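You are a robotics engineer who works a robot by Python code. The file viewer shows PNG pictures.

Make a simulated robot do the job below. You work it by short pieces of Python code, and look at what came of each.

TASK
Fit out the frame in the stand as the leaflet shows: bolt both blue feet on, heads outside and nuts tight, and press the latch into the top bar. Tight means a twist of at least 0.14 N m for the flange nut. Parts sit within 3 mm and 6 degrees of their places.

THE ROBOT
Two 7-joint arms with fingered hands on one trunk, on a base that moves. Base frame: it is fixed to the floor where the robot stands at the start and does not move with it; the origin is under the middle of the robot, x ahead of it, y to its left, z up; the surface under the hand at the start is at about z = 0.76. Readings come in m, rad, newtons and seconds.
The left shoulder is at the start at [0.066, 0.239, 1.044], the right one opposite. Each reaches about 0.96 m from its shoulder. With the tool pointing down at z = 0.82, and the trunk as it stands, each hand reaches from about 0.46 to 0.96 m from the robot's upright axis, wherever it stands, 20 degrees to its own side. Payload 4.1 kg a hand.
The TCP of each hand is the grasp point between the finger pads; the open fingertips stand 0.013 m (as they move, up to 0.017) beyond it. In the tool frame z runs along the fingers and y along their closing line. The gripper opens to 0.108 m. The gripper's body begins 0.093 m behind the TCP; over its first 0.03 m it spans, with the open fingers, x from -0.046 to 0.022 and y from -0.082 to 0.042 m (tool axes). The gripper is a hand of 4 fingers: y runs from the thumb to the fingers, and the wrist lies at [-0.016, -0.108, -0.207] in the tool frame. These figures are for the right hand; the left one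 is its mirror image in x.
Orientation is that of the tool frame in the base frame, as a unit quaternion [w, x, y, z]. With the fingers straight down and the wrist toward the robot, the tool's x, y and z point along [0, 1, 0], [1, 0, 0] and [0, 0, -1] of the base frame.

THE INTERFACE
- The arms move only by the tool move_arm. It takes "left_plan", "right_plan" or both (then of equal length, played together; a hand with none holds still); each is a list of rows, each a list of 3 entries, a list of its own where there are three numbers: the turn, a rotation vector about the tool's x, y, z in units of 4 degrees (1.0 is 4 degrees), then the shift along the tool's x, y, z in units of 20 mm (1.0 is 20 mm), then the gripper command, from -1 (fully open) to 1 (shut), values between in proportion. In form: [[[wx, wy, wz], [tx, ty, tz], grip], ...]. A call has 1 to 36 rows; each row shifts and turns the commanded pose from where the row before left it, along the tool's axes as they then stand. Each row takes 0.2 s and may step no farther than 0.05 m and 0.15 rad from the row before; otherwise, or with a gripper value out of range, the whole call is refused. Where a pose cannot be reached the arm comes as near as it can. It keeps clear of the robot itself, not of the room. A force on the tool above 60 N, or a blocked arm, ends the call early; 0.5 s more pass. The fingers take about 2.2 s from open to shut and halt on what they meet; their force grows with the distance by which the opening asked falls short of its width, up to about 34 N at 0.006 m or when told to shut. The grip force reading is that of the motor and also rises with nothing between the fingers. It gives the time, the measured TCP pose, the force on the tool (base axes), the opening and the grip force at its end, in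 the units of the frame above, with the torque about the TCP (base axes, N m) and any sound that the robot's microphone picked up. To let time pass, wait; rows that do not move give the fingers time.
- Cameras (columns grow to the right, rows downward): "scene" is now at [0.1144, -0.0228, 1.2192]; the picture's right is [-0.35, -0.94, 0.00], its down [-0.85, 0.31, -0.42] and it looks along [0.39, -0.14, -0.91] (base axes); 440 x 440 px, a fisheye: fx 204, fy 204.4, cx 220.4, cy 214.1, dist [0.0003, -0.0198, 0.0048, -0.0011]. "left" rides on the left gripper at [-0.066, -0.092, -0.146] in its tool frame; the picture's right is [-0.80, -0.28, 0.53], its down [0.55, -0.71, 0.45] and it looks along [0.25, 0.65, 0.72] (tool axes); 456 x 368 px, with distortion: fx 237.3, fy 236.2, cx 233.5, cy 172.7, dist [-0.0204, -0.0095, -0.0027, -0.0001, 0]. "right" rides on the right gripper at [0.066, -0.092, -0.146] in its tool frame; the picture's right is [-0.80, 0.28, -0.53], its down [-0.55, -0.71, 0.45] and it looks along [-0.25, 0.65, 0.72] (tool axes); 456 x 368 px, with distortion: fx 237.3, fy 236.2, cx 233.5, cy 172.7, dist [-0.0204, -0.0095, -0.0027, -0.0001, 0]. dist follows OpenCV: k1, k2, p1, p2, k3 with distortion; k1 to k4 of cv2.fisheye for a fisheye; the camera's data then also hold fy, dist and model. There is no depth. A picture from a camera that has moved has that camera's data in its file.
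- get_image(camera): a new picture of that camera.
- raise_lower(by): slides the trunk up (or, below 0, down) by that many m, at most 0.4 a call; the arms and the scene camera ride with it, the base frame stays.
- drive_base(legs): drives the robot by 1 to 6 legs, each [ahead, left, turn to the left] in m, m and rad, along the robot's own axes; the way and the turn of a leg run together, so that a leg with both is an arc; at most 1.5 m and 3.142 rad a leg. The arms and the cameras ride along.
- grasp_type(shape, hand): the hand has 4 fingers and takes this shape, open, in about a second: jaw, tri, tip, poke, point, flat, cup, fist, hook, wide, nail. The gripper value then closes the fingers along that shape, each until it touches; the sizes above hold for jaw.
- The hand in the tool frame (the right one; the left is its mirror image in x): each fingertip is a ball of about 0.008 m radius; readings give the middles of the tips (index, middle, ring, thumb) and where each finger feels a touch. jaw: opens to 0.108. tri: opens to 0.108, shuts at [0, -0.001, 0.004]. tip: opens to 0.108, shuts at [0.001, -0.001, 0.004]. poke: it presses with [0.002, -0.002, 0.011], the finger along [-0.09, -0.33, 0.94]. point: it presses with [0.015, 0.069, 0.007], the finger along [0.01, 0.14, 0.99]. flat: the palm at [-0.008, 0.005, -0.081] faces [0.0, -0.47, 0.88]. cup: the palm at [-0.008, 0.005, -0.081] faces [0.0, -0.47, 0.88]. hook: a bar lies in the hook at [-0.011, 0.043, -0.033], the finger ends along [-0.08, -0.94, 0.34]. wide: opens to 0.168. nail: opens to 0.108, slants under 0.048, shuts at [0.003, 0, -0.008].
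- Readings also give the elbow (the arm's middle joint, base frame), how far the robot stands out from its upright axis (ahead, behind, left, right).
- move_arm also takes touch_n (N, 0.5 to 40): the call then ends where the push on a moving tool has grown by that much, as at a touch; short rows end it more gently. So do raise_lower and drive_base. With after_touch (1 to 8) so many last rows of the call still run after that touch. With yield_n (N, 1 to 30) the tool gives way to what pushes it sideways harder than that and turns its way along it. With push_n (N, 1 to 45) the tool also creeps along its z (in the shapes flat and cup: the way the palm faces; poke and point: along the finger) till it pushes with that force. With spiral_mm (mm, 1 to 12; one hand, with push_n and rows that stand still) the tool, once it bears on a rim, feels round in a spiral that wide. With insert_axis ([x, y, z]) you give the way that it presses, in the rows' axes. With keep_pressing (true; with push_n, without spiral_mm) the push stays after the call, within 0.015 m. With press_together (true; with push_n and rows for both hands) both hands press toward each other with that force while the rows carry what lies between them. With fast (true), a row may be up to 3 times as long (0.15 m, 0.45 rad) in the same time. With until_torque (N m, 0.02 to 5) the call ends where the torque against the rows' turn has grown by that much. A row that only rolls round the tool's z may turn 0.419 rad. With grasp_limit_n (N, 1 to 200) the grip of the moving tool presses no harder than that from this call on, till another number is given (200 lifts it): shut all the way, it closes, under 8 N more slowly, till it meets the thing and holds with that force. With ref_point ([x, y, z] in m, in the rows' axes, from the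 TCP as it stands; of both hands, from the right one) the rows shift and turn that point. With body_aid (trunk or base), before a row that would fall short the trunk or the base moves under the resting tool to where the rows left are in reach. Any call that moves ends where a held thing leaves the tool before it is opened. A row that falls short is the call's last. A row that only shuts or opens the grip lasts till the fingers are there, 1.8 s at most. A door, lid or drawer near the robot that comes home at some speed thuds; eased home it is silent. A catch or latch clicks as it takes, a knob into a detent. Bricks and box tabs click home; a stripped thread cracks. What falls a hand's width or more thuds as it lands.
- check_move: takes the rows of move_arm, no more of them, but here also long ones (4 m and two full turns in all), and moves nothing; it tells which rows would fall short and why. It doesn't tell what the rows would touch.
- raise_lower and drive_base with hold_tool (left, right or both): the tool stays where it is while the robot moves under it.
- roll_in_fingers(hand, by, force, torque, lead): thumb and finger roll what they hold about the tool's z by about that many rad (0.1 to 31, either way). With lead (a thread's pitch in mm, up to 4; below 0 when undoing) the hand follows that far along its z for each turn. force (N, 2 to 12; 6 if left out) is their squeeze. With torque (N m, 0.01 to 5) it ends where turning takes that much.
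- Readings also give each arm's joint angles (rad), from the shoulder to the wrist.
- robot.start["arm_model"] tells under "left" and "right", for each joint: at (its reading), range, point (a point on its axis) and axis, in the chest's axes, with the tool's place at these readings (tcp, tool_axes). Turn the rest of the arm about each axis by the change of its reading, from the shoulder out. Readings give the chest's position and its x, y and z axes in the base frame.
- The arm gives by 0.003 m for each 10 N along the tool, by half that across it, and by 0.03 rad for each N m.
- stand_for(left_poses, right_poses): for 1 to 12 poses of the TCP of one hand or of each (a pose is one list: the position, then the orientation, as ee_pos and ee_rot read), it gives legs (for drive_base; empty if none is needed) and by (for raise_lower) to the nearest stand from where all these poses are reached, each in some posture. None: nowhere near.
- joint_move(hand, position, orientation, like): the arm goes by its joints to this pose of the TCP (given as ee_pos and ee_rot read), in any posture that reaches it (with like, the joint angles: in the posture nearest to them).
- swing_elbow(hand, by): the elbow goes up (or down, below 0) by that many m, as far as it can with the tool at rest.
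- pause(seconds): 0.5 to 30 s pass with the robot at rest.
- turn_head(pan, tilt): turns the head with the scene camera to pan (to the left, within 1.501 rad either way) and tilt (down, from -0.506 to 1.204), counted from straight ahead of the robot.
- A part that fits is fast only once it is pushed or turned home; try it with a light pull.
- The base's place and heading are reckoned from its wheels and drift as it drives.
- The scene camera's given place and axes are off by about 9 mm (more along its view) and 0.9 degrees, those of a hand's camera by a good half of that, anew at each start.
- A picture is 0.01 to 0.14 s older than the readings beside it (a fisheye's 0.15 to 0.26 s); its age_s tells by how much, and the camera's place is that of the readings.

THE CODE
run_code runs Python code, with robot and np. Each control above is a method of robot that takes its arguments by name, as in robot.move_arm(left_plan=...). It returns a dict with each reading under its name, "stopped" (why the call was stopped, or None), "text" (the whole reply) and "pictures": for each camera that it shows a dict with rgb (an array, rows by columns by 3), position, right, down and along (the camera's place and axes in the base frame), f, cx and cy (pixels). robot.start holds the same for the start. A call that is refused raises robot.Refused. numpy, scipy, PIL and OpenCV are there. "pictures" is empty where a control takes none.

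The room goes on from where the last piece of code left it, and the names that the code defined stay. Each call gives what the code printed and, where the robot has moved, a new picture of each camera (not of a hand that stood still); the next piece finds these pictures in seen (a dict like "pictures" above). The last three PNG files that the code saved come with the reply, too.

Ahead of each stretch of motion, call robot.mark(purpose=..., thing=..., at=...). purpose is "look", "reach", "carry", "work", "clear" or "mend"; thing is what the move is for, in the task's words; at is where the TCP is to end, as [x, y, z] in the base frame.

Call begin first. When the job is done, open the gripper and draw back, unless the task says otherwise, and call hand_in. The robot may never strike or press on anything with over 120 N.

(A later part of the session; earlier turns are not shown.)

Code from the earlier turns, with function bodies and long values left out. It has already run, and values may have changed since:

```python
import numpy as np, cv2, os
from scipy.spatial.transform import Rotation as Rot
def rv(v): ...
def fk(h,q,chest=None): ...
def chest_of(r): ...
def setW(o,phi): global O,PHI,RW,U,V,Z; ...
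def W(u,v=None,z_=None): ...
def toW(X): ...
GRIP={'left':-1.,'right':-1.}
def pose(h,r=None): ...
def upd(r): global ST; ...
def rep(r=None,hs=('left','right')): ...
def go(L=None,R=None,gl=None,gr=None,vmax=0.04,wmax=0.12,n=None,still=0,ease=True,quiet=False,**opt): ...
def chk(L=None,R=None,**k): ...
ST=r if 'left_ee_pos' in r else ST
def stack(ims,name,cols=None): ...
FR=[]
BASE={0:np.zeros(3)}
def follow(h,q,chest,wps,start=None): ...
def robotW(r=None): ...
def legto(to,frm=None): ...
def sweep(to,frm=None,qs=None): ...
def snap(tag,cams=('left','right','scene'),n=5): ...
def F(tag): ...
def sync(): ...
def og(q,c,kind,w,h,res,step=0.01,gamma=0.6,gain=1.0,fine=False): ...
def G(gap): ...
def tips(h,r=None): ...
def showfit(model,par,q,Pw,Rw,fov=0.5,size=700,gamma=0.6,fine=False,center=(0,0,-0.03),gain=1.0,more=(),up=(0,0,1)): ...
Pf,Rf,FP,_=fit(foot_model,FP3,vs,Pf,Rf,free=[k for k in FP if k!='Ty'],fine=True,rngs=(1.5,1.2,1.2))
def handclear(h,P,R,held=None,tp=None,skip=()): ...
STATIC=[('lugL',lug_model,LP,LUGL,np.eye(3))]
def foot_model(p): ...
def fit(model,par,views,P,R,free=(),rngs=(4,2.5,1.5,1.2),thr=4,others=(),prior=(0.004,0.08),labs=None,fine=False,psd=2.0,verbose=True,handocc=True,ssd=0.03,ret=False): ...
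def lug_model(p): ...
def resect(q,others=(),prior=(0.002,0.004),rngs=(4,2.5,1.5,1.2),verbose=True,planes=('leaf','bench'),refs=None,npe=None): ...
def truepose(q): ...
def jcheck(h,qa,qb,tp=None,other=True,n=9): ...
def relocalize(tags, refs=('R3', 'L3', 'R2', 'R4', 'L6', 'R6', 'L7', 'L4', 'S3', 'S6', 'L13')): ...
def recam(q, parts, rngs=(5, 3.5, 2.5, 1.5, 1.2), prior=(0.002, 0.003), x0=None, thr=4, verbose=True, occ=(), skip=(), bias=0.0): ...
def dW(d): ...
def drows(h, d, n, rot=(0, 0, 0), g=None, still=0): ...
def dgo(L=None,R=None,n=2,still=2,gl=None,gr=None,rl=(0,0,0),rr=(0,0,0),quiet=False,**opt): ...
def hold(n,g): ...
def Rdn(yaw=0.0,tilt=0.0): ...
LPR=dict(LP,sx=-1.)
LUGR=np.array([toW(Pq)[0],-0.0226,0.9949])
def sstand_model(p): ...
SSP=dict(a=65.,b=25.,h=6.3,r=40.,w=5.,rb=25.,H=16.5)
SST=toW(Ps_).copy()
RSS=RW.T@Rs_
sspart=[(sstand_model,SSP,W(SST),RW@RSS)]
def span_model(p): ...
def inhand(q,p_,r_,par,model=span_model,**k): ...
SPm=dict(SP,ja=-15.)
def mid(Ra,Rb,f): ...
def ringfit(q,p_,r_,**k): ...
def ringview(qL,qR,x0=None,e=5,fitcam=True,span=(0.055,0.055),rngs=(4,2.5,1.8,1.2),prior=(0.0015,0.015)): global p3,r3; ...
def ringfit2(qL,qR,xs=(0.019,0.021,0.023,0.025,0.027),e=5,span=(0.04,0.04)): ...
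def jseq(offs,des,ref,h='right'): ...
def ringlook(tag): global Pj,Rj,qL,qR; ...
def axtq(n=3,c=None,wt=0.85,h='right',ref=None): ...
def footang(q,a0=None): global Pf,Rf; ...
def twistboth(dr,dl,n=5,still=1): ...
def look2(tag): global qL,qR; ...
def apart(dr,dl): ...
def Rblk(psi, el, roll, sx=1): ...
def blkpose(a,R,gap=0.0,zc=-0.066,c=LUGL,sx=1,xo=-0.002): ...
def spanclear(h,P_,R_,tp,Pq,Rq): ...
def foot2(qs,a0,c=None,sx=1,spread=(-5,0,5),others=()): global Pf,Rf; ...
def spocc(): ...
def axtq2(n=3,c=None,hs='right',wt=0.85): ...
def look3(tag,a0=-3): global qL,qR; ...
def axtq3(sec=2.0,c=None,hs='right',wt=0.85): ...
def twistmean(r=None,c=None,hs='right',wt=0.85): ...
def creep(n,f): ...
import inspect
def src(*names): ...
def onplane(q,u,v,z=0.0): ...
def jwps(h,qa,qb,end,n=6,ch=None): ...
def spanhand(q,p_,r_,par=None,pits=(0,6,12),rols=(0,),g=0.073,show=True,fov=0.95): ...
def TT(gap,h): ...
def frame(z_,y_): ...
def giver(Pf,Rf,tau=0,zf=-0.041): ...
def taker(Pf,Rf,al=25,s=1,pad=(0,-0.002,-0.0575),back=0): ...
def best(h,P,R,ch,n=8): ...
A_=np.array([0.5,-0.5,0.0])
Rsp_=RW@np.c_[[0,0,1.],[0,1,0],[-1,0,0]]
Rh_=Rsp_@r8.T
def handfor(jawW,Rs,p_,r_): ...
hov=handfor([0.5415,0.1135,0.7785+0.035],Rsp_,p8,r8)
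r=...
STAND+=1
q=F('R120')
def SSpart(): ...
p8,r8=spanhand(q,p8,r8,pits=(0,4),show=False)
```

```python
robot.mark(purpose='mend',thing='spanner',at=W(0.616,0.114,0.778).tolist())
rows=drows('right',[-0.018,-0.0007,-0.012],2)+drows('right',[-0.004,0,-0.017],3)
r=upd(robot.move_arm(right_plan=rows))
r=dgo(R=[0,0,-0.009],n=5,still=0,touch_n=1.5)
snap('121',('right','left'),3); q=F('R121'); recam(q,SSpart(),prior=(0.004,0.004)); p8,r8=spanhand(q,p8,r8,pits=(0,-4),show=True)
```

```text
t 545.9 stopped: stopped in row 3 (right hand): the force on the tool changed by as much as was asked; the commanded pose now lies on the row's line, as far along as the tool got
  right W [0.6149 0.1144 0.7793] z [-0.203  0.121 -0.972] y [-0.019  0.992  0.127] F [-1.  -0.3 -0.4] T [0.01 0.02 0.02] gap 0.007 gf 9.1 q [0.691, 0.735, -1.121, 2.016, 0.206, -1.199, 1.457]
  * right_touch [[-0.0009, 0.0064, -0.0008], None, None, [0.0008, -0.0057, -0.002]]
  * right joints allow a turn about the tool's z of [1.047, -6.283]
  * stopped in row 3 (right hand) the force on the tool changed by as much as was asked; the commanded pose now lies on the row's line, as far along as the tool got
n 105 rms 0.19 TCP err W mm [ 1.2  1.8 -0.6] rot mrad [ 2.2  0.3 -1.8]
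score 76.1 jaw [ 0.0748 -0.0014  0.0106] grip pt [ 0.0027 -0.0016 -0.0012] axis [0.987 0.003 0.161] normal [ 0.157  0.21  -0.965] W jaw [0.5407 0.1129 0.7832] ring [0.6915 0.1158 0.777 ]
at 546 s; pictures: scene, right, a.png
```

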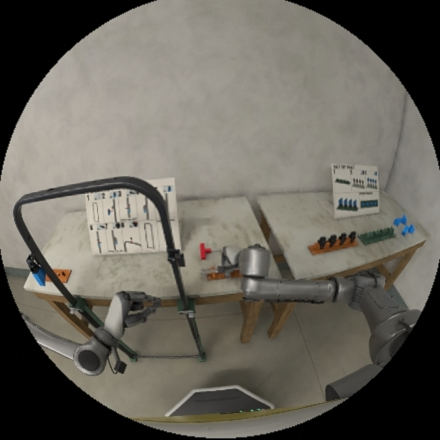

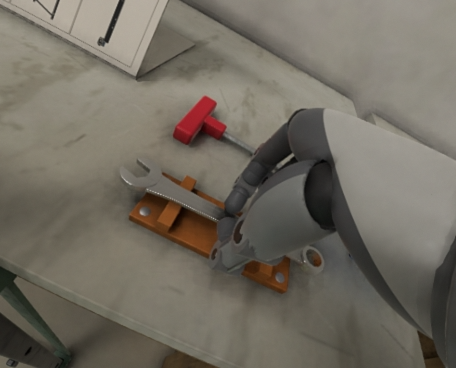

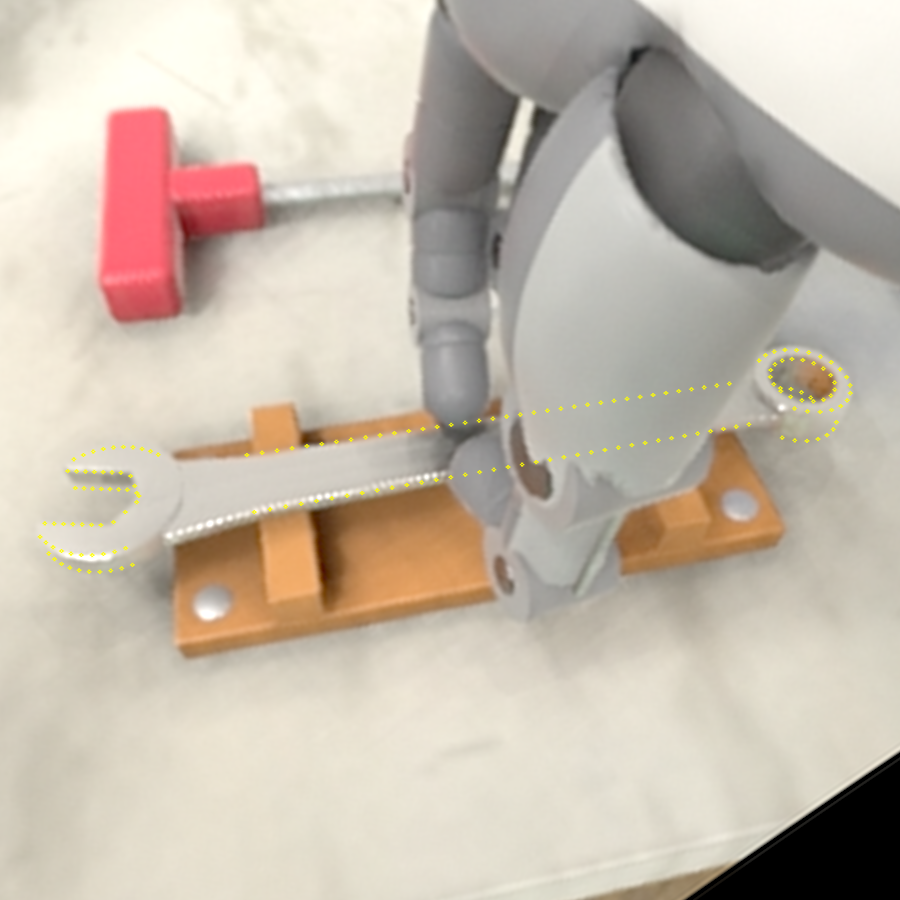

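```python
robot.mark(purpose='clear',thing='spanner',at=W(0.63,0.11,0.85).tolist())
r=upd(robot.move_arm(right_plan=hold(3,G(0.03)))); GRIP['right']=G(0.03); rep(r,['right'])
snap('122',('right','left'),5); recam(F('R122'),SSpart(),prior=(0.004,0.004))
LRpart=[(lug_model,LPR,W(LUGR),RW)]
recam(F('L122'),SSpart()+LRpart,prior=(0.004,0.004)); recam(F('L120'),SSpart()+LRpart,prior=(0.004,0.004))
FOOT2=(W(0.7764,0.2186,0.7585+0.0134),RW@np.c_[[0,0,-1.],[-1,0,0],[0,1,0]])
stack([showfit(foot_model,FP,F(t),*FOOT2,fov=0.2/np.linalg.norm(F(t)['position']-FOOT2[0]),size=700,fine=True,center=(0,0,-0.04)) for t in('R120','L122')],'/tmp/a.png')
stack([np.array(og(F(t),(0.76,0.18,0.7585+0.0268),'top',0.2,0.2,0.0003,step=0.02,gamma=0.8,fine=True)) for t in('R120','S119')],'/tmp/b.png') if any(q['tag']=='S119' for q in FR) else stack([np.array(og(F(t),(0.76,0.18,0.7585+0.0268),'top',0.2,0.2,0.0003,step=0.02,gamma=0.8,fine=True)) for t in('R120','R3')],'/tmp/b.png')
```

```text
t 548.0 stopped: None
  right W [0.6149 0.1144 0.7794] z [-0.203  0.121 -0.972] y [-0.019  0.992  0.127] F [-0.2  0.5  0.2] T [-0.03  0.   -0.02] gap 0.0298 gf 0.0 q [0.691, 0.735, -1.121, 2.016, 0.206, -1.199, 1.457]
  * left_mean force [0.07, -0.01, 0.15]
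  * right_mean force [0.1, -0.05, -0.09]
  * right joints allow a turn about the tool's z of [1.047, -6.283]
n 92 rms 0.18 TCP err W mm [ 1.1  1.7 -0.5] rot mrad [ 1.2 -0.7 -2.6]
n 289 rms 0.24 TCP err W mm [-2.1  1.3 -0.7] rot mrad [ 3.6 -6.8 -2. ]
n 306 rms 0.22 TCP err W mm [-2.2  1.6 -0.6] rot mrad [ 3.9 -4.6 -3.5]
at 548 s; pictures: scene, right, a.png, b.png
```

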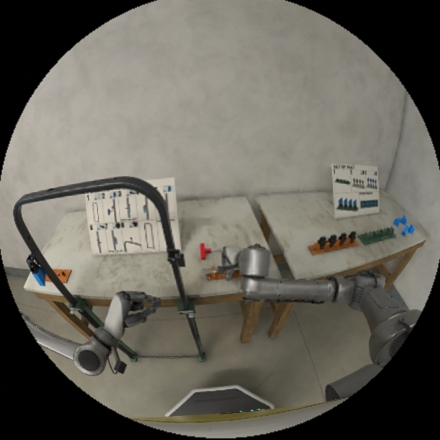

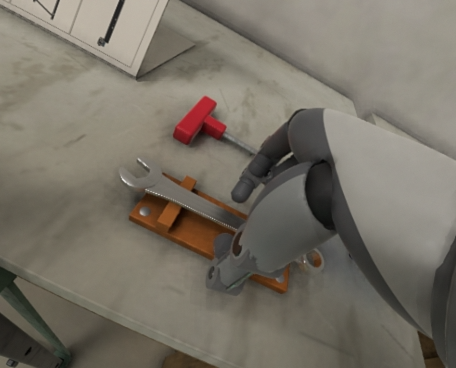

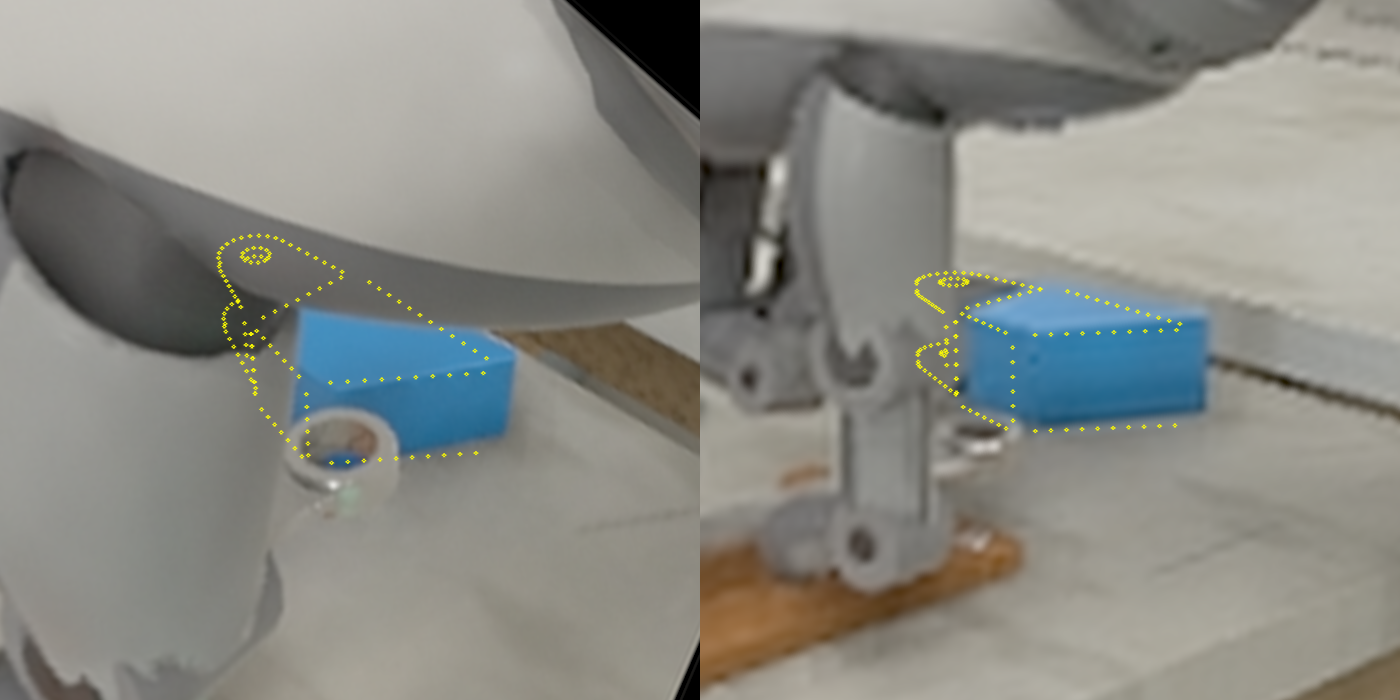

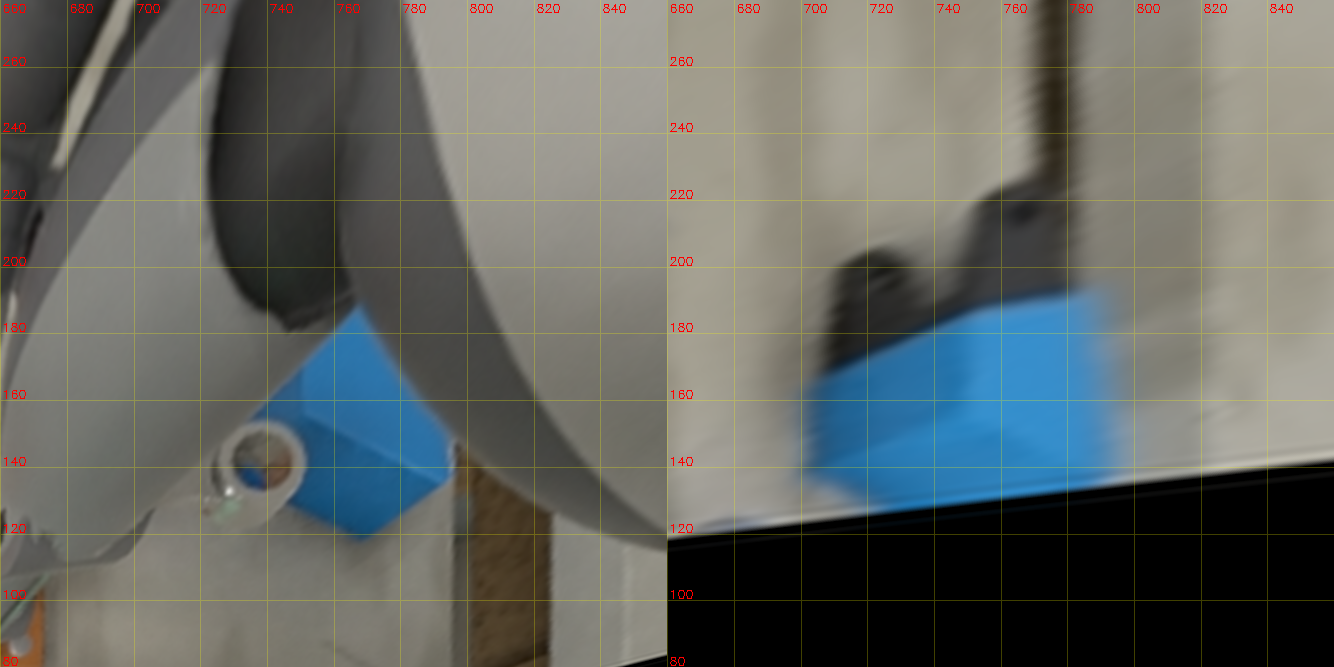

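```python
FOOT2=(W(0.7654,0.2185,0.7585+0.0134),RW@rv([0,0,np.radians(13)])@np.c_[[0,0,-1.],[-1,0,0],[0,1,0]])
P_,R_,_,ob=fit(foot_model,FP,[(F('R120'),None),(F('L120'),None),(F('L122'),None)],*FOOT2,fine=True,prior=(0.003,0.03),ssd=0.01); print(toW(P_),(RW.T@R_).round(3))
FOOT2=(P_,R_)
stack([showfit(foot_model,FP,F(t),*FOOT2,fov=0.2/np.linalg.norm(F(t)['position']-FOOT2[0]),size=700,fine=True,center=(0,0,-0.04)) for t in('R120','L122')],'/tmp/a.png')
ch=chest_of(ST); qR=np.array(ST['right_joint angles']); P,R=pose('right')
a=np.arctan2(-(RW.T@R_)[0,2],(RW.T@R_)[1,2]); print('yaw',np.degrees(a))
FOOT2=(W(toW(P_)[0],toW(P_)[1],0.7585+0.0134),RW@rv([0,0,a])@np.c_[[0,0,-1.],[-1,0,0],[0,1,0]])
Pg,Rg=giver(*FOOT2,15); print(toW(Pg),(RW.T@Rg).T.round(2))
wr=[(P+dW([0.003,0,0.03]),R),(W(0.66,0.13,0.86),mid(R,Rg,0.4)),(Pg-Rg[:,2]*0.07,Rg),(Pg,Rg)]
for x in follow('right',qR,ch,wr): print(x)
chk(R=wr)
```

```text
n [15, 79, 51] rms px 0.23 moved mm [-2.3 -3.   5.7] deg [ 1.1 -2.7 -0.5] sd [0.64 0.32 0.32] [0.58 0.29 0.34] scale [-0.013  0.015  0.003] {}
[0.7631 0.2155 0.7776] [[-0.001 -0.978 -0.206]
 [ 0.048 -0.206  0.977]
 [-0.999 -0.009  0.047]]
yaw 11.917757646606333
[0.765  0.175  0.7764] [[ 0.2  -0.95  0.26]
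 [-0.98 -0.21  0.  ]
 [ 0.05 -0.25 -0.97]]
(array([ 0.73,  0.76, -1.1 ,  2.06,  0.26, -1.24,  1.45]), np.float64(0.0), (np.float64(0.097), 'wr-bench'), (array([ 0.97, -0.18,  0.95]), array([ 0.68, -0.02,  0.99])))
(array([ 1.06,  1.06, -1.23,  1.96,  1.2 , -0.69,  0.52]), np.float64(0.0), (np.float64(0.108), 'wr-bench'), (array([ 1.03, -0.16,  1.1 ]), array([0.78, 0.08, 1.05])))
(array([ 1.29,  0.61, -1.1 ,  0.71,  2.07, -1.67, -1.37]), np.float64(0.0), (np.float64(0.135), 'wr-bench'), (array([ 0.87, -0.05,  1.11]), array([0.85, 0.28, 1.04])))
(array([ 1.2 ,  0.6 , -1.12,  0.73,  2.04, -1.59, -1.42]), np.float64(0.0), (np.float64(0.068), 'wr-bench'), (array([ 0.88, -0.06,  1.07]), array([0.86, 0.26, 0.97])))
19 rows: every row is in reach
at 548 s; pictures: scene, a.png
```

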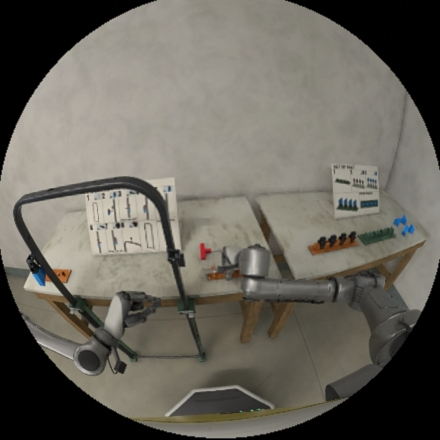

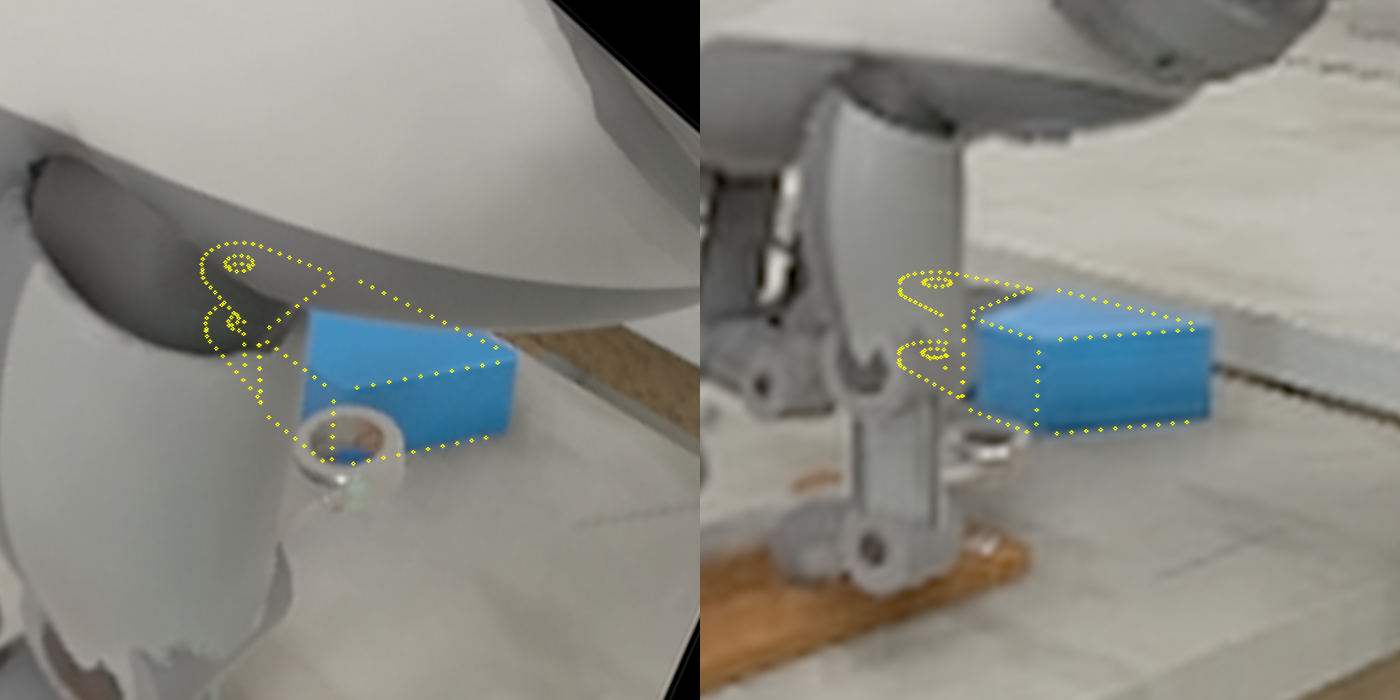

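```python
qL=np.array(ST['left_joint angles']); qm=np.array([0.45,1.1,-1.55,2.3,-1.45,-0.75,0.5])
jcheck('left',qL,qm,n=7)
p,T,_,_=fk('left',qm,ch); print((RW.T@T).T.round(2))
B_=np.array([-0.25,-0.6,0.0]); sweep(B_,qs={'left':qm,'right':[0.087,1.197,-1.07,2.382,-0.051,-0.967,1.201]})
```

```text
0.0 [ 0.407 -0.083  0.913] [ 0.69  0.52 -0.51] (0.075, 'f1-postR') (np.float64(0.133), 'wr-lugR') 0.125 (0.1479, 'f1-cam')
0.17 [ 0.412 -0.089  0.894] [ 0.55  0.59 -0.59] (0.0782, 'f1-postR') (np.float64(0.131), 'wr-lugR') 0.119 (0.1483, 'f1-cam')
0.33 [ 0.415 -0.093  0.879] [ 0.42  0.69 -0.6 ] (0.0808, 'f1-postR') (np.float64(0.132), 'wr-lugR') 0.113 (0.1429, 'f0-cam')
0.5 [ 0.418 -0.095  0.87 ] [ 0.3   0.79 -0.53] (0.0823, 'f1-postR') (np.float64(0.134), 'wr-lugR') 0.106 (0.1401, 'f0-cam')
0.67 [ 0.421 -0.097  0.866] [ 0.21  0.89 -0.41] (0.0829, 'f1-postR') (np.float64(0.137), 'wr-lugR') 0.1 (0.1419, 'f0-cam')
0.83 [ 0.425 -0.099  0.867] [ 0.18  0.96 -0.23] (0.0835, 'f1-postR') (np.float64(0.14), 'wr-lugR') 0.093 (0.1463, 'f0-cam')
1.0 [ 0.433 -0.104  0.871] [ 0.2   0.98 -0.03] (0.0847, 'th1-postR') (np.float64(0.143), 'wr-lugR') 0.087 (0.1476, 'f1-cam')
[[ 0.02  0.02  1.  ]
 [ 0.98 -0.2  -0.02]
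 [ 0.2   0.98 -0.03]]
[ 0.52 -0.51] -0.02 [ 0.44 -0.11  0.87] 0.147 wr-lugR [ 0.79 -0.13  0.7 ] 0.149 wr-bench
[ 0.39 -0.52] -0.02 [ 0.31 -0.12  0.87] 0.214 wr-clampR [ 0.66 -0.14  0.7 ] 0.148 wr-clampR
[ 0.26 -0.54] -0.01 [ 0.18 -0.14  0.87] 0.187 wr-clampL [ 0.53 -0.16  0.7 ] 0.095 wr-clampR
[ 0.13 -0.55] -0.01 [ 0.05 -0.16  0.87] 0.167 wr-lugL [ 0.4  -0.17  0.7 ] 0.107 wr-clampR
[ 0.01 -0.57] -0.01 [-0.08 -0.17  0.87] 0.207 wr-lugL [ 0.27 -0.19  0.7 ] 0.17 wr-clampR
[-0.12 -0.58] -0.0 [-0.21 -0.19  0.87] 0.291 wr-lugL [ 0.14 -0.2   0.7 ] 0.164 wr-clampL
[-0.25 -0.6 ] 0.0 [-0.34 -0.21  0.87] 0.313 wr-bench [ 0.01 -0.22  0.7 ] 0.15 wr-clampL
at 548 s; pictures: none, as the robot has not moved
```

```python
wl=jwps('left',qL,qm,(W(0.40,-0.115,0.875),T))
wr=[(P+dW([0.002,0,0.015]),R),(P+dW([0.006,0,0.04]),R),(W(0.68,0.14,0.865),mid(R,Rg,0.45)),(Pg-Rg[:,2]*0.06,Rg)]
robot.mark(purpose='reach',thing='second blue foot',at=Pg.tolist())
r=go(L=wl,R=wr,gr=G(0.06),still=1)
r=upd(robot.grasp_type(shape='tri',hand='right')); GRIP['right']=-1
snap('123',('right','left'),5); recam(F('L123'),SSpart()+LRpart,prior=(0.004,0.004)); recam(F('R123'),SSpart(),prior=(0.003,0.004))
stack([showfit(foot_model,FP,F(t),*FOOT2,fov=0.2/np.linalg.norm(F(t)['position']-FOOT2[0]),size=700,fine=True,center=(0,0,-0.04)) for t in('R123','L123')],'/tmp/a.png')
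```

```text
t 553.4 stopped: None
  left W [ 0.3993 -0.115   0.8743] z [ 0.198  0.98  -0.02 ] y [ 0.98  -0.198 -0.018] F [-0.6  0.9 -0.4] T [ 0.01 -0.03  0.01] gap 0.0004 gf 9.8 q [0.791, 1.171, -2.0, 2.32, -1.532, -1.031, 0.653]
  right W [0.7631 0.1875 0.8336] z [ 0.05  -0.251 -0.967] y [-0.979 -0.202  0.002] F [-0.1  0.4  0.2] T [0.   0.   0.03] gap 0.06 gf 0.0 q [1.239, 0.635, -1.03, 0.791, 2.009, -1.658, -1.332]
  * left joints allow a turn about the tool's z of [0.524, -3.142]
  * right joints allow a turn about the tool's z of [3.84, -0.175]
n 183 rms 0.24 TCP err W mm [-0.6  2.  -1.7] rot mrad [ 1.5 -9.2 -8.3]
n 180 rms 0.25 TCP err W mm [ 0.1  1.9 -0.6] rot mrad [-3.1 -4.1 -0. ]
at 554 s; pictures: scene, right, left, a.png
```

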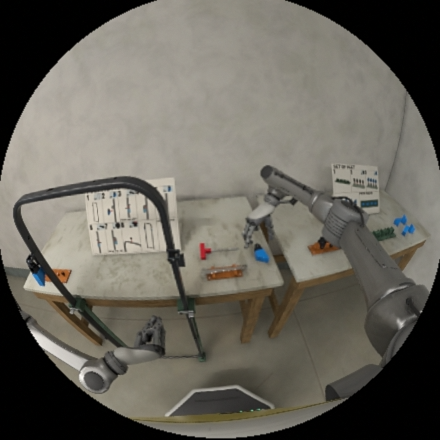

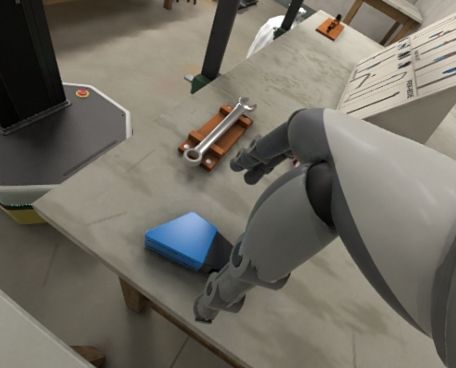

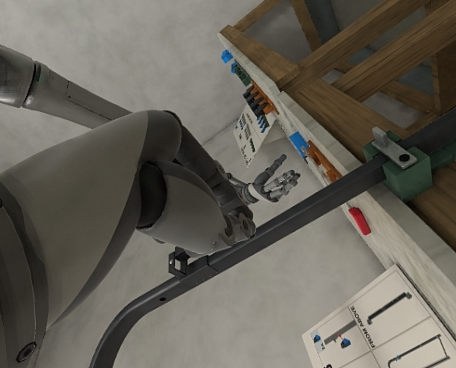

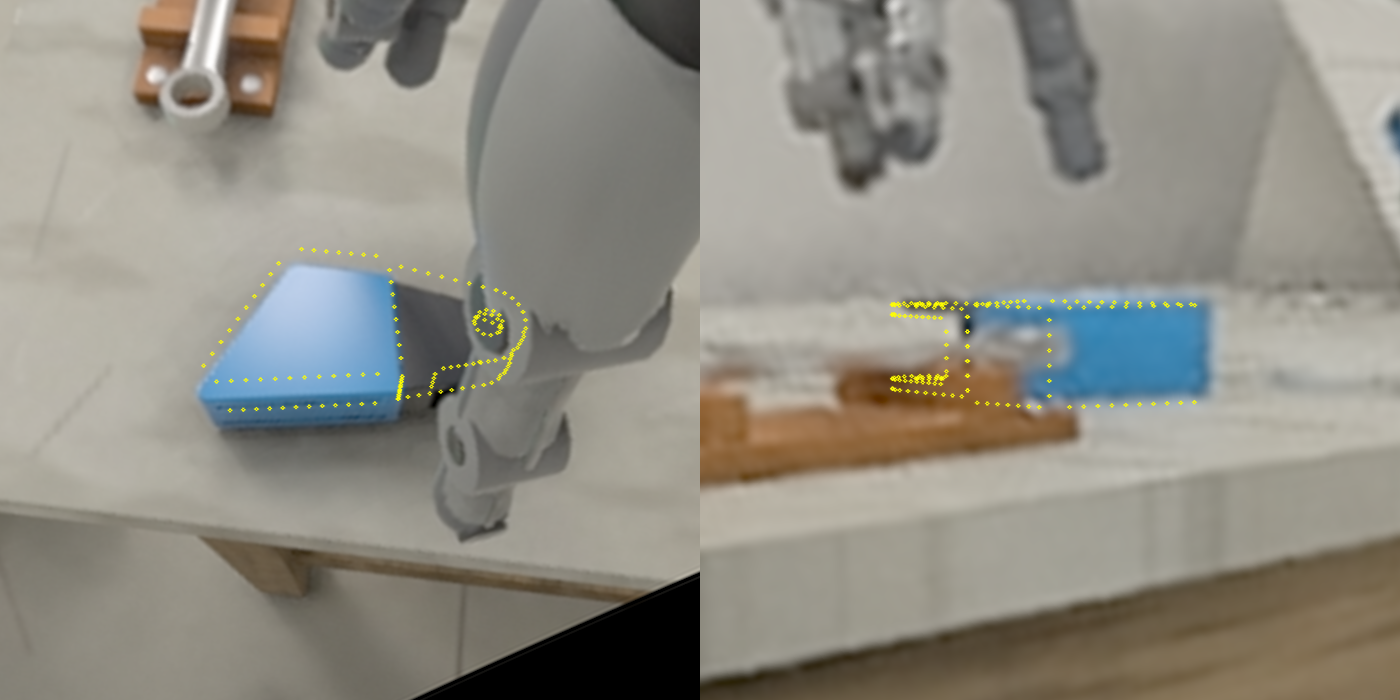

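```python
P_,R_,_,ob=fit(foot_model,FP,[(F('R123'),None),(F('L123'),None),(F('R120'),None)],FOOT2[0]+dW([0.005,0,0.001]),FOOT2[1],fine=True,prior=(0.003,0.02),ssd=0.008,rngs=(6,4,2.5,1.5,1.2)); print(toW(P_),(RW.T@R_).round(3))
stack([showfit(foot_model,FP,F(t),P_,R_,fov=0.16/np.linalg.norm(F(t)['position']-FOOT2[0]),size=700,fine=True,center=(0,0,-0.04)) for t in('R123','L123')],'/tmp/a.png')
Pt,Rt=truepose(F('R123')); P,R=pose('right'); print(toW(Pt),toW(P))
# spanner's place on the stand
Ps_,Rs_,_,_=fit(span_model,SPm,[(F('R123'),None),(F('R122'),None)],W(0.5407,0.113,0.7785),Rsp_,fine=True,prior=(0.003,0.03),ssd=0.008); print(toW(Ps_),toW(Ps_+Rs_@[0,0,-0.151]),(RW.T@Rs_[:,0]).round(3)); SPAN1=(toW(Ps_),RW.T@Rs_)
```

```text
n [72, 147, 18] rms px 0.26 moved mm [1.6 0.9 0.2] deg [ 0.8 -0.5 -0.9] sd [0.15 0.09 0.12] [0.17 0.13 0.21] scale [-0.004 -0.01   0.009] {}
[0.7696 0.2164 0.7731] [[ 0.014 -0.981 -0.193]
 [ 0.012 -0.193  0.981]
 [-1.    -0.016  0.009]]
[0.7633 0.1893 0.8329] [0.7632 0.1874 0.8335]
n [161, 77] rms px 0.31 moved mm [-0.2  1.2  2.5] deg [ 0.5  1.2 -2.1] sd [0.14 0.08 0.13] [0.06 0.12 0.47] scale [-0.023  0.013] {}
[0.5405 0.1142 0.781 ] [0.6914 0.1148 0.7778] [ 0.021 -0.037  0.999]
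at 554 s; pictures: a.png
```

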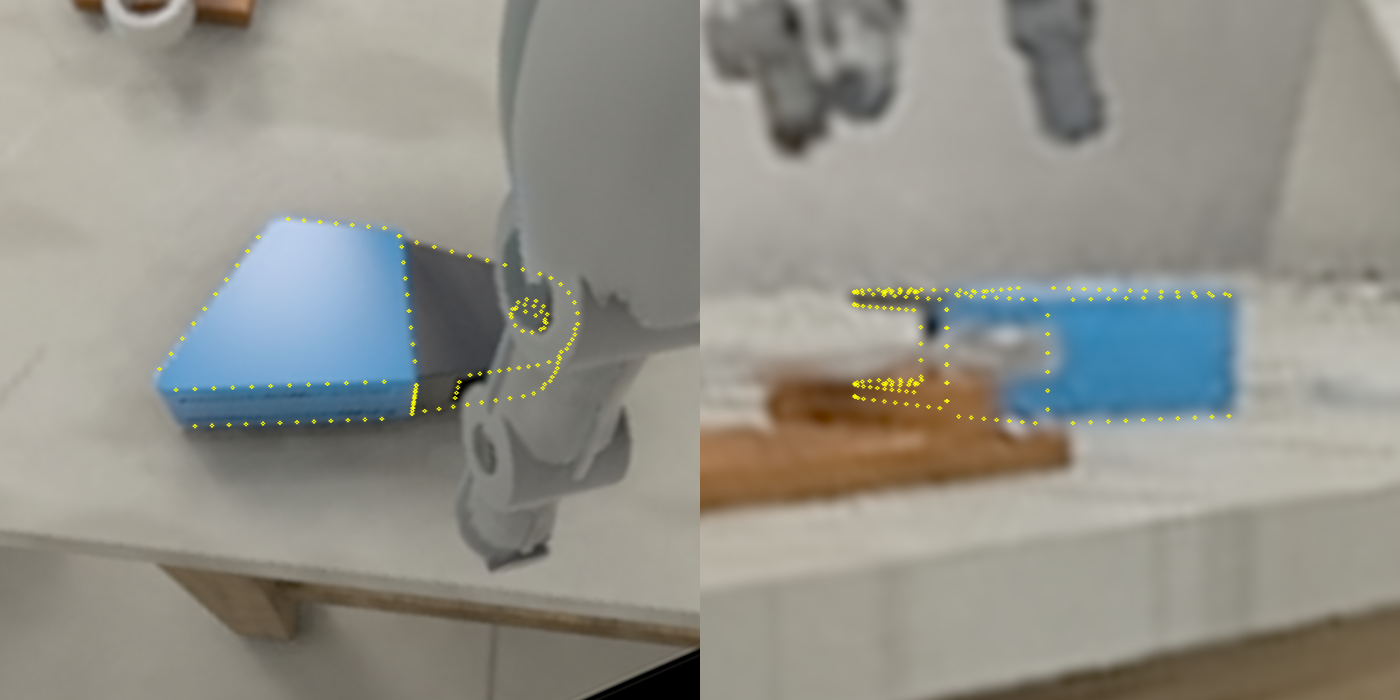

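```python
FOOT2=(W(0.7696,0.2164,0.7729),RW@rv([0,0,np.radians(11.1)])@np.c_[[0,0,-1.],[-1,0,0],[0,1,0]])
def giver(Pf,Rf,tau=15,zf=-0.0415,sk=5):
    t=np.radians(tau); r=rv([np.radians(sk),0,0])@frame([np.cos(t),0,-np.sin(t)],[0,1,0]); return Pf+Rf@(np.array([-0.001,0.0068,zf])-r@[0,0,0.0036]),Rf@r
Pg,Rg=giver(*FOOT2); Pg=Pg-(Pt-P)
chk(R=[(Pg-Rg[:,2]*0.025,Rg),(Pg,Rg)],vmax=0.015)
robot.mark(purpose='reach',thing='second blue foot',at=Pg.tolist())
r=go(R=[(Pg-Rg[:,2]*0.025,Rg),(Pg,Rg)],gr=G(0.056),vmax=0.012,still=1)
snap('124',('right','left'),3); recam(F('R124'),SSpart()+[(foot_model,FP,*FOOT2)],prior=(0.003,0.004))
tp=(tips('right')+(truepose(F('R124'))[0]-pose('right')[0])-FOOT2[0])@FOOT2[1]; print((tp*1000).round(1))
```

```text
6 rows: every row is in reach
t 556.4 stopped: None
  right W [0.7714 0.1755 0.7777] z [ 0.03  -0.262 -0.965] y [-0.994 -0.113 -0.   ] F [-0.  -0.2  0.1] T [-0.04 -0.    0.  ] gap 0.0556 gf 0.1 q [1.154, 0.661, -1.059, 0.85, 2.018, -1.536, -1.297]
  * right joints allow a turn about the tool's z of [3.84, -0.175]
n 216 rms 0.27 TCP err W mm [0.4 0.1 1.1] rot mrad [-1.2 -6.4 -3.7]
[[ -4.3  42.1 -48. ]
 [  0.2  40.4 -30.3]
 [-55.9  -5.7   1.4]
 [ -1.6 -31.2 -41.3]]
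at 556 s; pictures: scene, right
```

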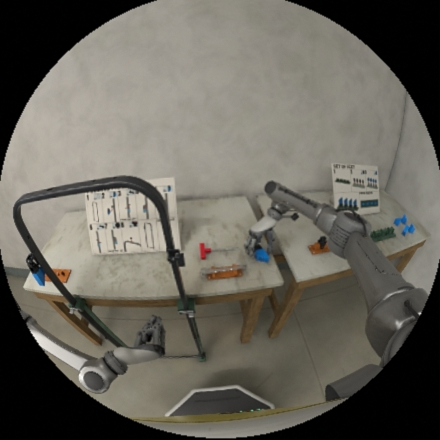

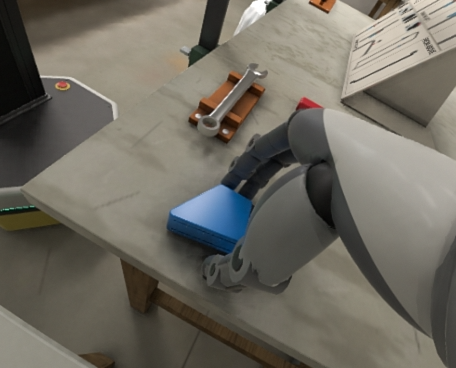

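```python
r=upd(robot.move_arm(right_plan=hold(1,1.0),grasp_limit_n=20)); GRIP['right']=1.0; print(r['right_finger_gap'],r['right_grip_force'],r.get('right_touch'))
robot.mark(purpose='carry',thing='second blue foot',at=W(-0.2,-0.03,0.92).tolist())
r=dgo(R=[0,-0.005,0.035],n=3,still=1)
snap('125',('right',),4)
Pt,Rt=truepose(F('R124')); pf,rf=Rt.T@(FOOT2[0]-Pt),Rt.T@FOOT2[1]
pf,rf,_,(P_,R_)=inhand(F('R125'),pf,rf,FP,model=foot_model,prior=(0.003,0.06),ssd=0.005)
stack([showfit(foot_model,FP,F('R125'),P_,R_,fov=0.7,size=800,fine=True,center=(0,0,-0.04))],'/tmp/a.png')
print(((np.array(r['right_fingertips'])-pf)@rf*1000).round(1))
```

```text
0.035 20.4 [[0.0094, 0.0177, 0.0045], [-0.0091, 0.0161, 0.0046], None, [-0.0022, -0.0217, 0.003]]
t 559.0 stopped: None
  right W [0.7714 0.1707 0.8136] z [ 0.03  -0.262 -0.965] y [-0.994 -0.113 -0.   ] F [-0.3 -0.6 -0.1] T [ 0.02 -0.04  0.01] gap 0.0317 gf 20.3 q [1.164, 0.735, -1.04, 0.984, 2.035, -1.543, -1.208]
  * right_touch [[0.01, 0.0186, 0.0049], [-0.0093, 0.0181, 0.0039], None, [-0.0013, -0.0214, 0.0029]]
  * right joints allow a turn about the tool's z of [4.014, -0.349]
n [17] rms px 0.23 moved mm [-5.2  2.8  1.5] deg [-3.4  1.3  4.5] sd [1.53 0.54 1.92] [0.77 2.59 2.3 ] scale [-0.001] {}
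[[  1.8  28.9 -51.4]
 [  4.6  25.7 -33.3]
 [-65.6  -0.9  -1.8]
 [ -1.9 -22.9 -46.9]]
at 559 s; pictures: scene, right, a.png
```

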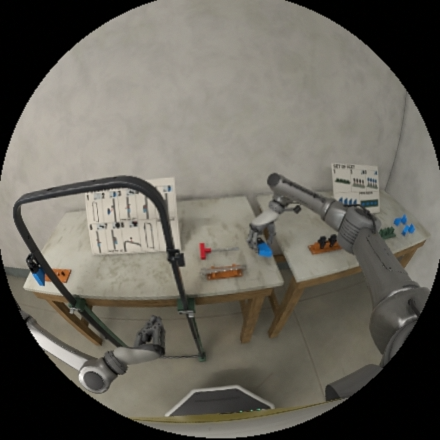

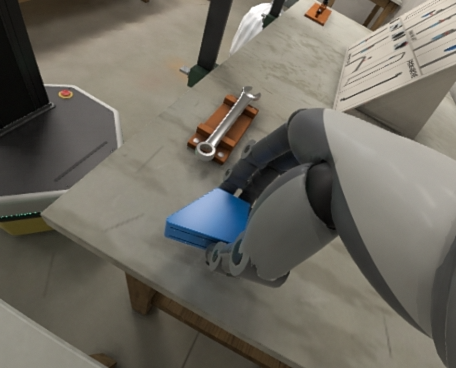

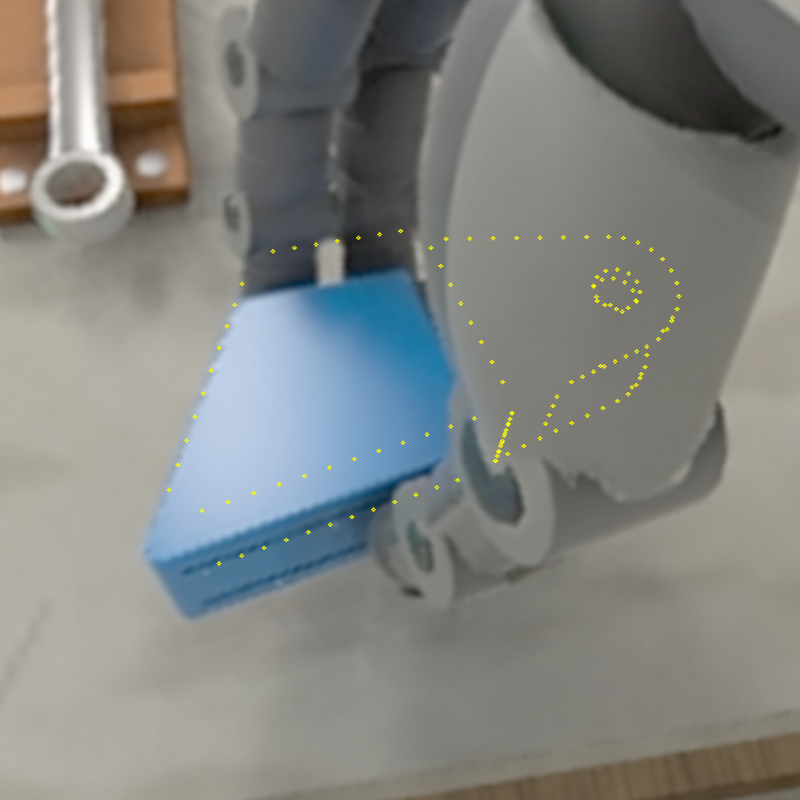

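```python
Pt,Rt=truepose(F('R124')); pf0,rf0=Rt.T@(FOOT2[0]-Pt),Rt.T@FOOT2[1]
def foothand(q,pf0,rf0,starts,name='/tmp/a.png',show=True,prior=(0.002,0.04)):
    Pt,Rt=truepose(q); res=[]
    for d in starts:
        P_,R_,_,ob=fit(foot_model,FP,[(q,None)],Pt+Rt@(pf0+d),Rt@rf0,fine=True,verbose=False,prior=prior,ssd=0.005,rngs=(3,2,1.5,1.2)); res.append((np.sum(ob[0][3]),P_,R_))
    sc,P_,R_=max(res,key=lambda x:x[0]); pf,rf=Rt.T@(P_-Pt),Rt.T@R_
    print([round(float(x[0]),1) for x in res],'shift',((pf-pf0)*1000).round(1),'deg',Rot.from_matrix(rf0.T@rf).as_rotvec(degrees=True).round(1))
    if show: stack([showfit(foot_model,FP,q,P_,R_,fov=0.7,size=800,fine=True,center=(0,0,-0.04))],name)
    return pf,rf
pf,rf=foothand(F('R125'),pf0,rf0,[np.array([x,y,0])/1000 for x in(-1.5,0,1.5) for y in(-5,-3.5,-2)])
print(((np.array(r['right_fingertips'])-pf)@rf*1000).round(1))
```

```text
[29.8, 29.8, 27.9, 29.9, 29.8, 27.8, 29.9, 27.9, 26.8] shift [ 0.4 -2.7 -2. ] deg [-2.5 -1.3 -1. ]
[[ -2.6  35.3 -47.6]
 [  1.3  32.6 -29.6]
 [-64.6  -0.2   5.1]
 [ -1.  -16.6 -42.3]]
at 559 s; pictures: a.png
```

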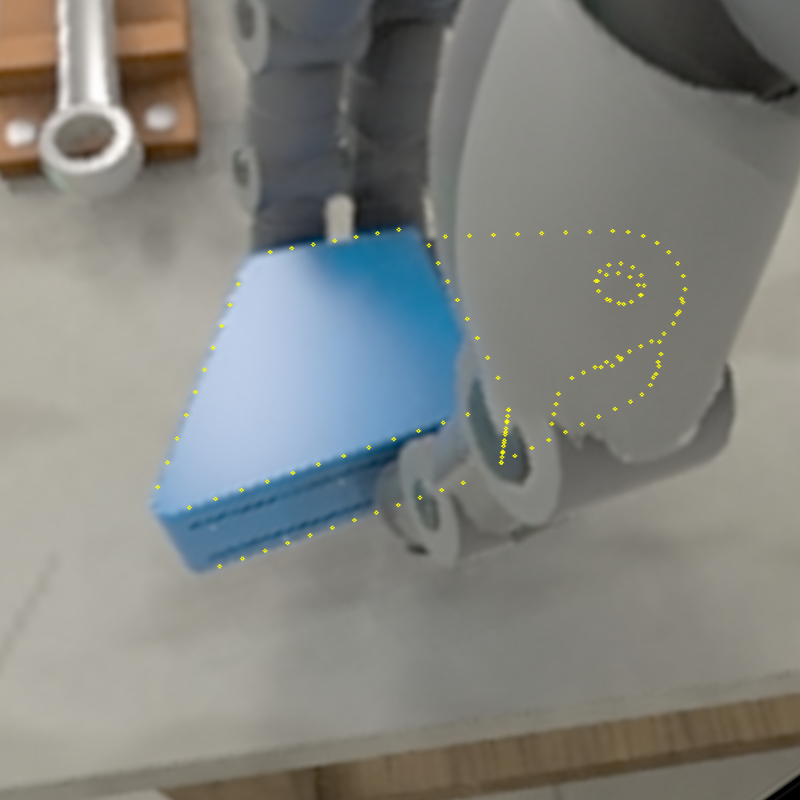

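```python
ch=chest_of(ST); qR=np.array(ST['right_joint angles']); P,R=pose('right'); Rc=Rdn(25,0)
wr=[(W(0.78,0.11,0.85),mid(R,Rc,0.25)),(W(0.81,-0.01,0.85),mid(R,Rc,0.65)),(W(0.82,-0.11,0.82),Rc)]
fr=follow('right',qR,ch,wr)
for x in fr: print(x)
chk(R=wr); sweep(B_,qs={'right':fr[-1][0]})
```

```text
(array([ 1.05,  1.08, -1.05,  1.62,  1.99, -1.17, -0.72]), np.float64(0.0), (np.float64(0.119), 'wr-bench'), (array([ 1.04, -0.16,  1.11]), array([0.89, 0.15, 1.05])))
(array([ 0.84,  1.52, -1.16,  2.31,  1.35, -0.65,  0.17]), np.float64(0.0), (np.float64(0.144), 'wr-bench'), (array([ 1.12, -0.3 ,  1.17]), array([ 0.91, -0.05,  1.06])))
(array([ 1.31,  1.66, -2.27,  2.51, -0.18, -0.61,  1.64]), np.float64(0.0), (np.float64(0.16), 'wr-bench'), (array([ 1.12, -0.32,  1.23]), array([ 0.88, -0.2 ,  1.03])))
13 rows: every row is in reach
[ 0.52 -0.51] -0.02 [ 0.4  -0.12  0.88] 0.133 up-lugL [ 0.82 -0.12  0.82] 0.197 wr-bench
[ 0.39 -0.52] -0.02 [ 0.27 -0.14  0.88] 0.186 fore-lugL [ 0.69 -0.13  0.82] 0.186 wr-lugR
[ 0.26 -0.54] -0.01 [ 0.14 -0.15  0.88] 0.188 wr-lugL [ 0.57 -0.15  0.82] 0.104 wr-lugR
[ 0.13 -0.55] -0.01 [ 0.01 -0.17  0.88] 0.18 wr-lugL [ 0.44 -0.16  0.82] 0.098 wr-lugR
[ 0.01 -0.57] -0.01 [-0.12 -0.19  0.88] 0.233 wr-lugL [ 0.31 -0.18  0.82] 0.173 wr-lugR
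[-0.12 -0.58] -0.0 [-0.25 -0.2   0.88] 0.309 wr-bench [ 0.18 -0.19  0.82] 0.213 wr-lugL
[-0.25 -0.6 ] 0.0 [-0.38 -0.22  0.88] 0.331 wr-bench [ 0.05 -0.21  0.82] 0.154 wr-lugL
at 559 s; pictures: scene
```

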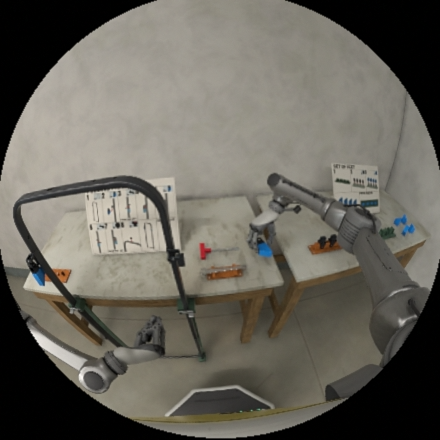

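```python
wr=[(W(0.785,0.10,0.84),mid(R,Rc,0.35)),(W(0.82,0.0,0.83),mid(R,Rc,0.75)),(W(0.85,-0.075,0.79),Rc),(W(0.86,-0.10,0.765),Rc)]
fr=follow('right',qR,ch,wr)
for x in fr: print(x)
chk(R=wr); sweep(B_,qs={'right':fr[-1][0]})
Xf=foot_model(FP)[0][::4]@rf.T+pf
print([handclear('right',*w,held=Xf) for w in wr])
```

```text
(array([ 1.02,  1.15, -1.07,  1.74,  1.92, -1.03, -0.58]), np.float64(0.0), (np.float64(0.116), 'wr-bench'), (array([ 1.06, -0.18,  1.11]), array([0.9 , 0.12, 1.05])))
(array([ 0.77,  1.5 , -1.18,  2.3 ,  1.11, -0.62,  0.39]), np.float64(0.0), (np.float64(0.13), 'wr-bench'), (array([ 1.12, -0.3 ,  1.15]), array([ 0.91, -0.05,  1.04])))
(array([ 0.29,  1.57, -1.04,  2.43,  0.32, -0.65,  1.07]), np.float64(0.0), (np.float64(0.132), 'wr-bench'), (array([ 1.14, -0.38,  1.13]), array([ 0.91, -0.17,  1.  ])))
(array([ 0.16,  1.57, -1.02,  2.4 ,  0.17, -0.59,  1.13]), np.float64(0.0), (np.float64(0.148), 'wr-bench'), (array([ 1.14, -0.4 ,  1.13]), array([ 0.92, -0.19,  0.97])))
14 rows: every row is in reach
[ 0.52 -0.51] -0.02 [ 0.4  -0.12  0.88] 0.133 up-lugL [ 0.86 -0.11  0.77] 0.156 wr-bench
[ 0.39 -0.52] -0.02 [ 0.27 -0.14  0.88] 0.186 fore-lugL [ 0.73 -0.12  0.77] 0.167 wr-bench
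[ 0.26 -0.54] -0.01 [ 0.14 -0.15  0.88] 0.188 wr-lugL [ 0.6  -0.14  0.77] 0.122 wr-lugR
[ 0.13 -0.55] -0.01 [ 0.01 -0.17  0.88] 0.18 wr-lugL [ 0.47 -0.15  0.77] 0.089 wr-lugR
[ 0.01 -0.57] -0.01 [-0.12 -0.19  0.88] 0.233 wr-lugL [ 0.34 -0.17  0.77] 0.141 wr-clampR
[-0.12 -0.58] -0.0 [-0.25 -0.2   0.88] 0.309 wr-bench [ 0.21 -0.18  0.77] 0.215 wr-clampL
[-0.25 -0.6 ] 0.0 [-0.38 -0.22  0.88] 0.331 wr-bench [ 0.08 -0.2   0.77] 0.163 wr-clampL
[(0.06, 'held-bench'), (0.0569, 'f3-bench'), (0.0795, 'f3-bench'), (0.0872, 'f2-bench')]
at 559 s; pictures: scene
```

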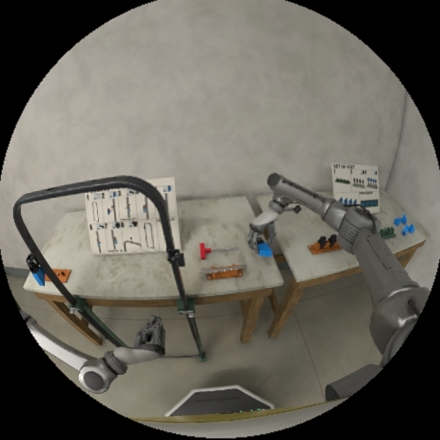

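```python
wr[-1]=(W(0.865,-0.11,0.77),Rc); B_=np.array([-0.25,-0.61,0.0])
robot.mark(purpose='carry',thing='second blue foot',at=W(-0.2,-0.03,0.92).tolist())
r=go(R=wr,vmax=0.035)
if not r['stopped']:
    r=upd(robot.drive_base(legs=[[float(x) for x in legto(B_)]])); rep(r)
    STAND+=1; BASE[STAND]=BASE[STAND-1].copy(); sync(); snap('126',n=4)
```

```text
t 563.1 stopped: None
  right W [ 0.8628 -0.1087  0.7669] z [-0.002  0.002 -1.   ] y [-0.421  0.907  0.002] F [-0.6  0.2  0.6] T [-0.04  0.03 -0.01] gap 0.0316 gf 19.7 q [0.096, 1.58, -0.967, 2.412, 0.161, -0.586, 1.119]
  * right_touch [[0.0091, 0.0194, 0.0042], [-0.0092, 0.0173, 0.0046], None, [-0.0006, -0.021, 0.0029]]
  * right joints allow a turn about the tool's z of [0.524, -0.524]
t 568.0 stopped: None
  left W [-0.3758 -0.2219  0.8746] z [ 0.175  0.984 -0.024] y [ 0.984 -0.175 -0.018] F [-0.1  0.3  0.3] T [-0.   -0.02 -0.06] gap 0.0004 gf 10.4 q [0.794, 1.171, -2.0, 2.318, -1.527, -1.028, 0.654]
  right W [ 0.0852 -0.203   0.7684] z [-0.002 -0.    -1.   ] y [-0.448  0.894  0.001] F [ 0.7 -0.1 -0.8] T [-0.01 -0.01  0.  ] gap 0.0319 gf 19.8 q [0.096, 1.58, -0.967, 2.412, 0.161, -0.586, 1.119]
  * right_touch [[0.0101, 0.0192, 0.0041], [-0.0093, 0.0177, 0.0046], None, [-0.001, -0.0208, 0.0025]]
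robot in W [-0.2455 -0.6051  0.0125]
at 568 s; pictures: scene, right, left
```

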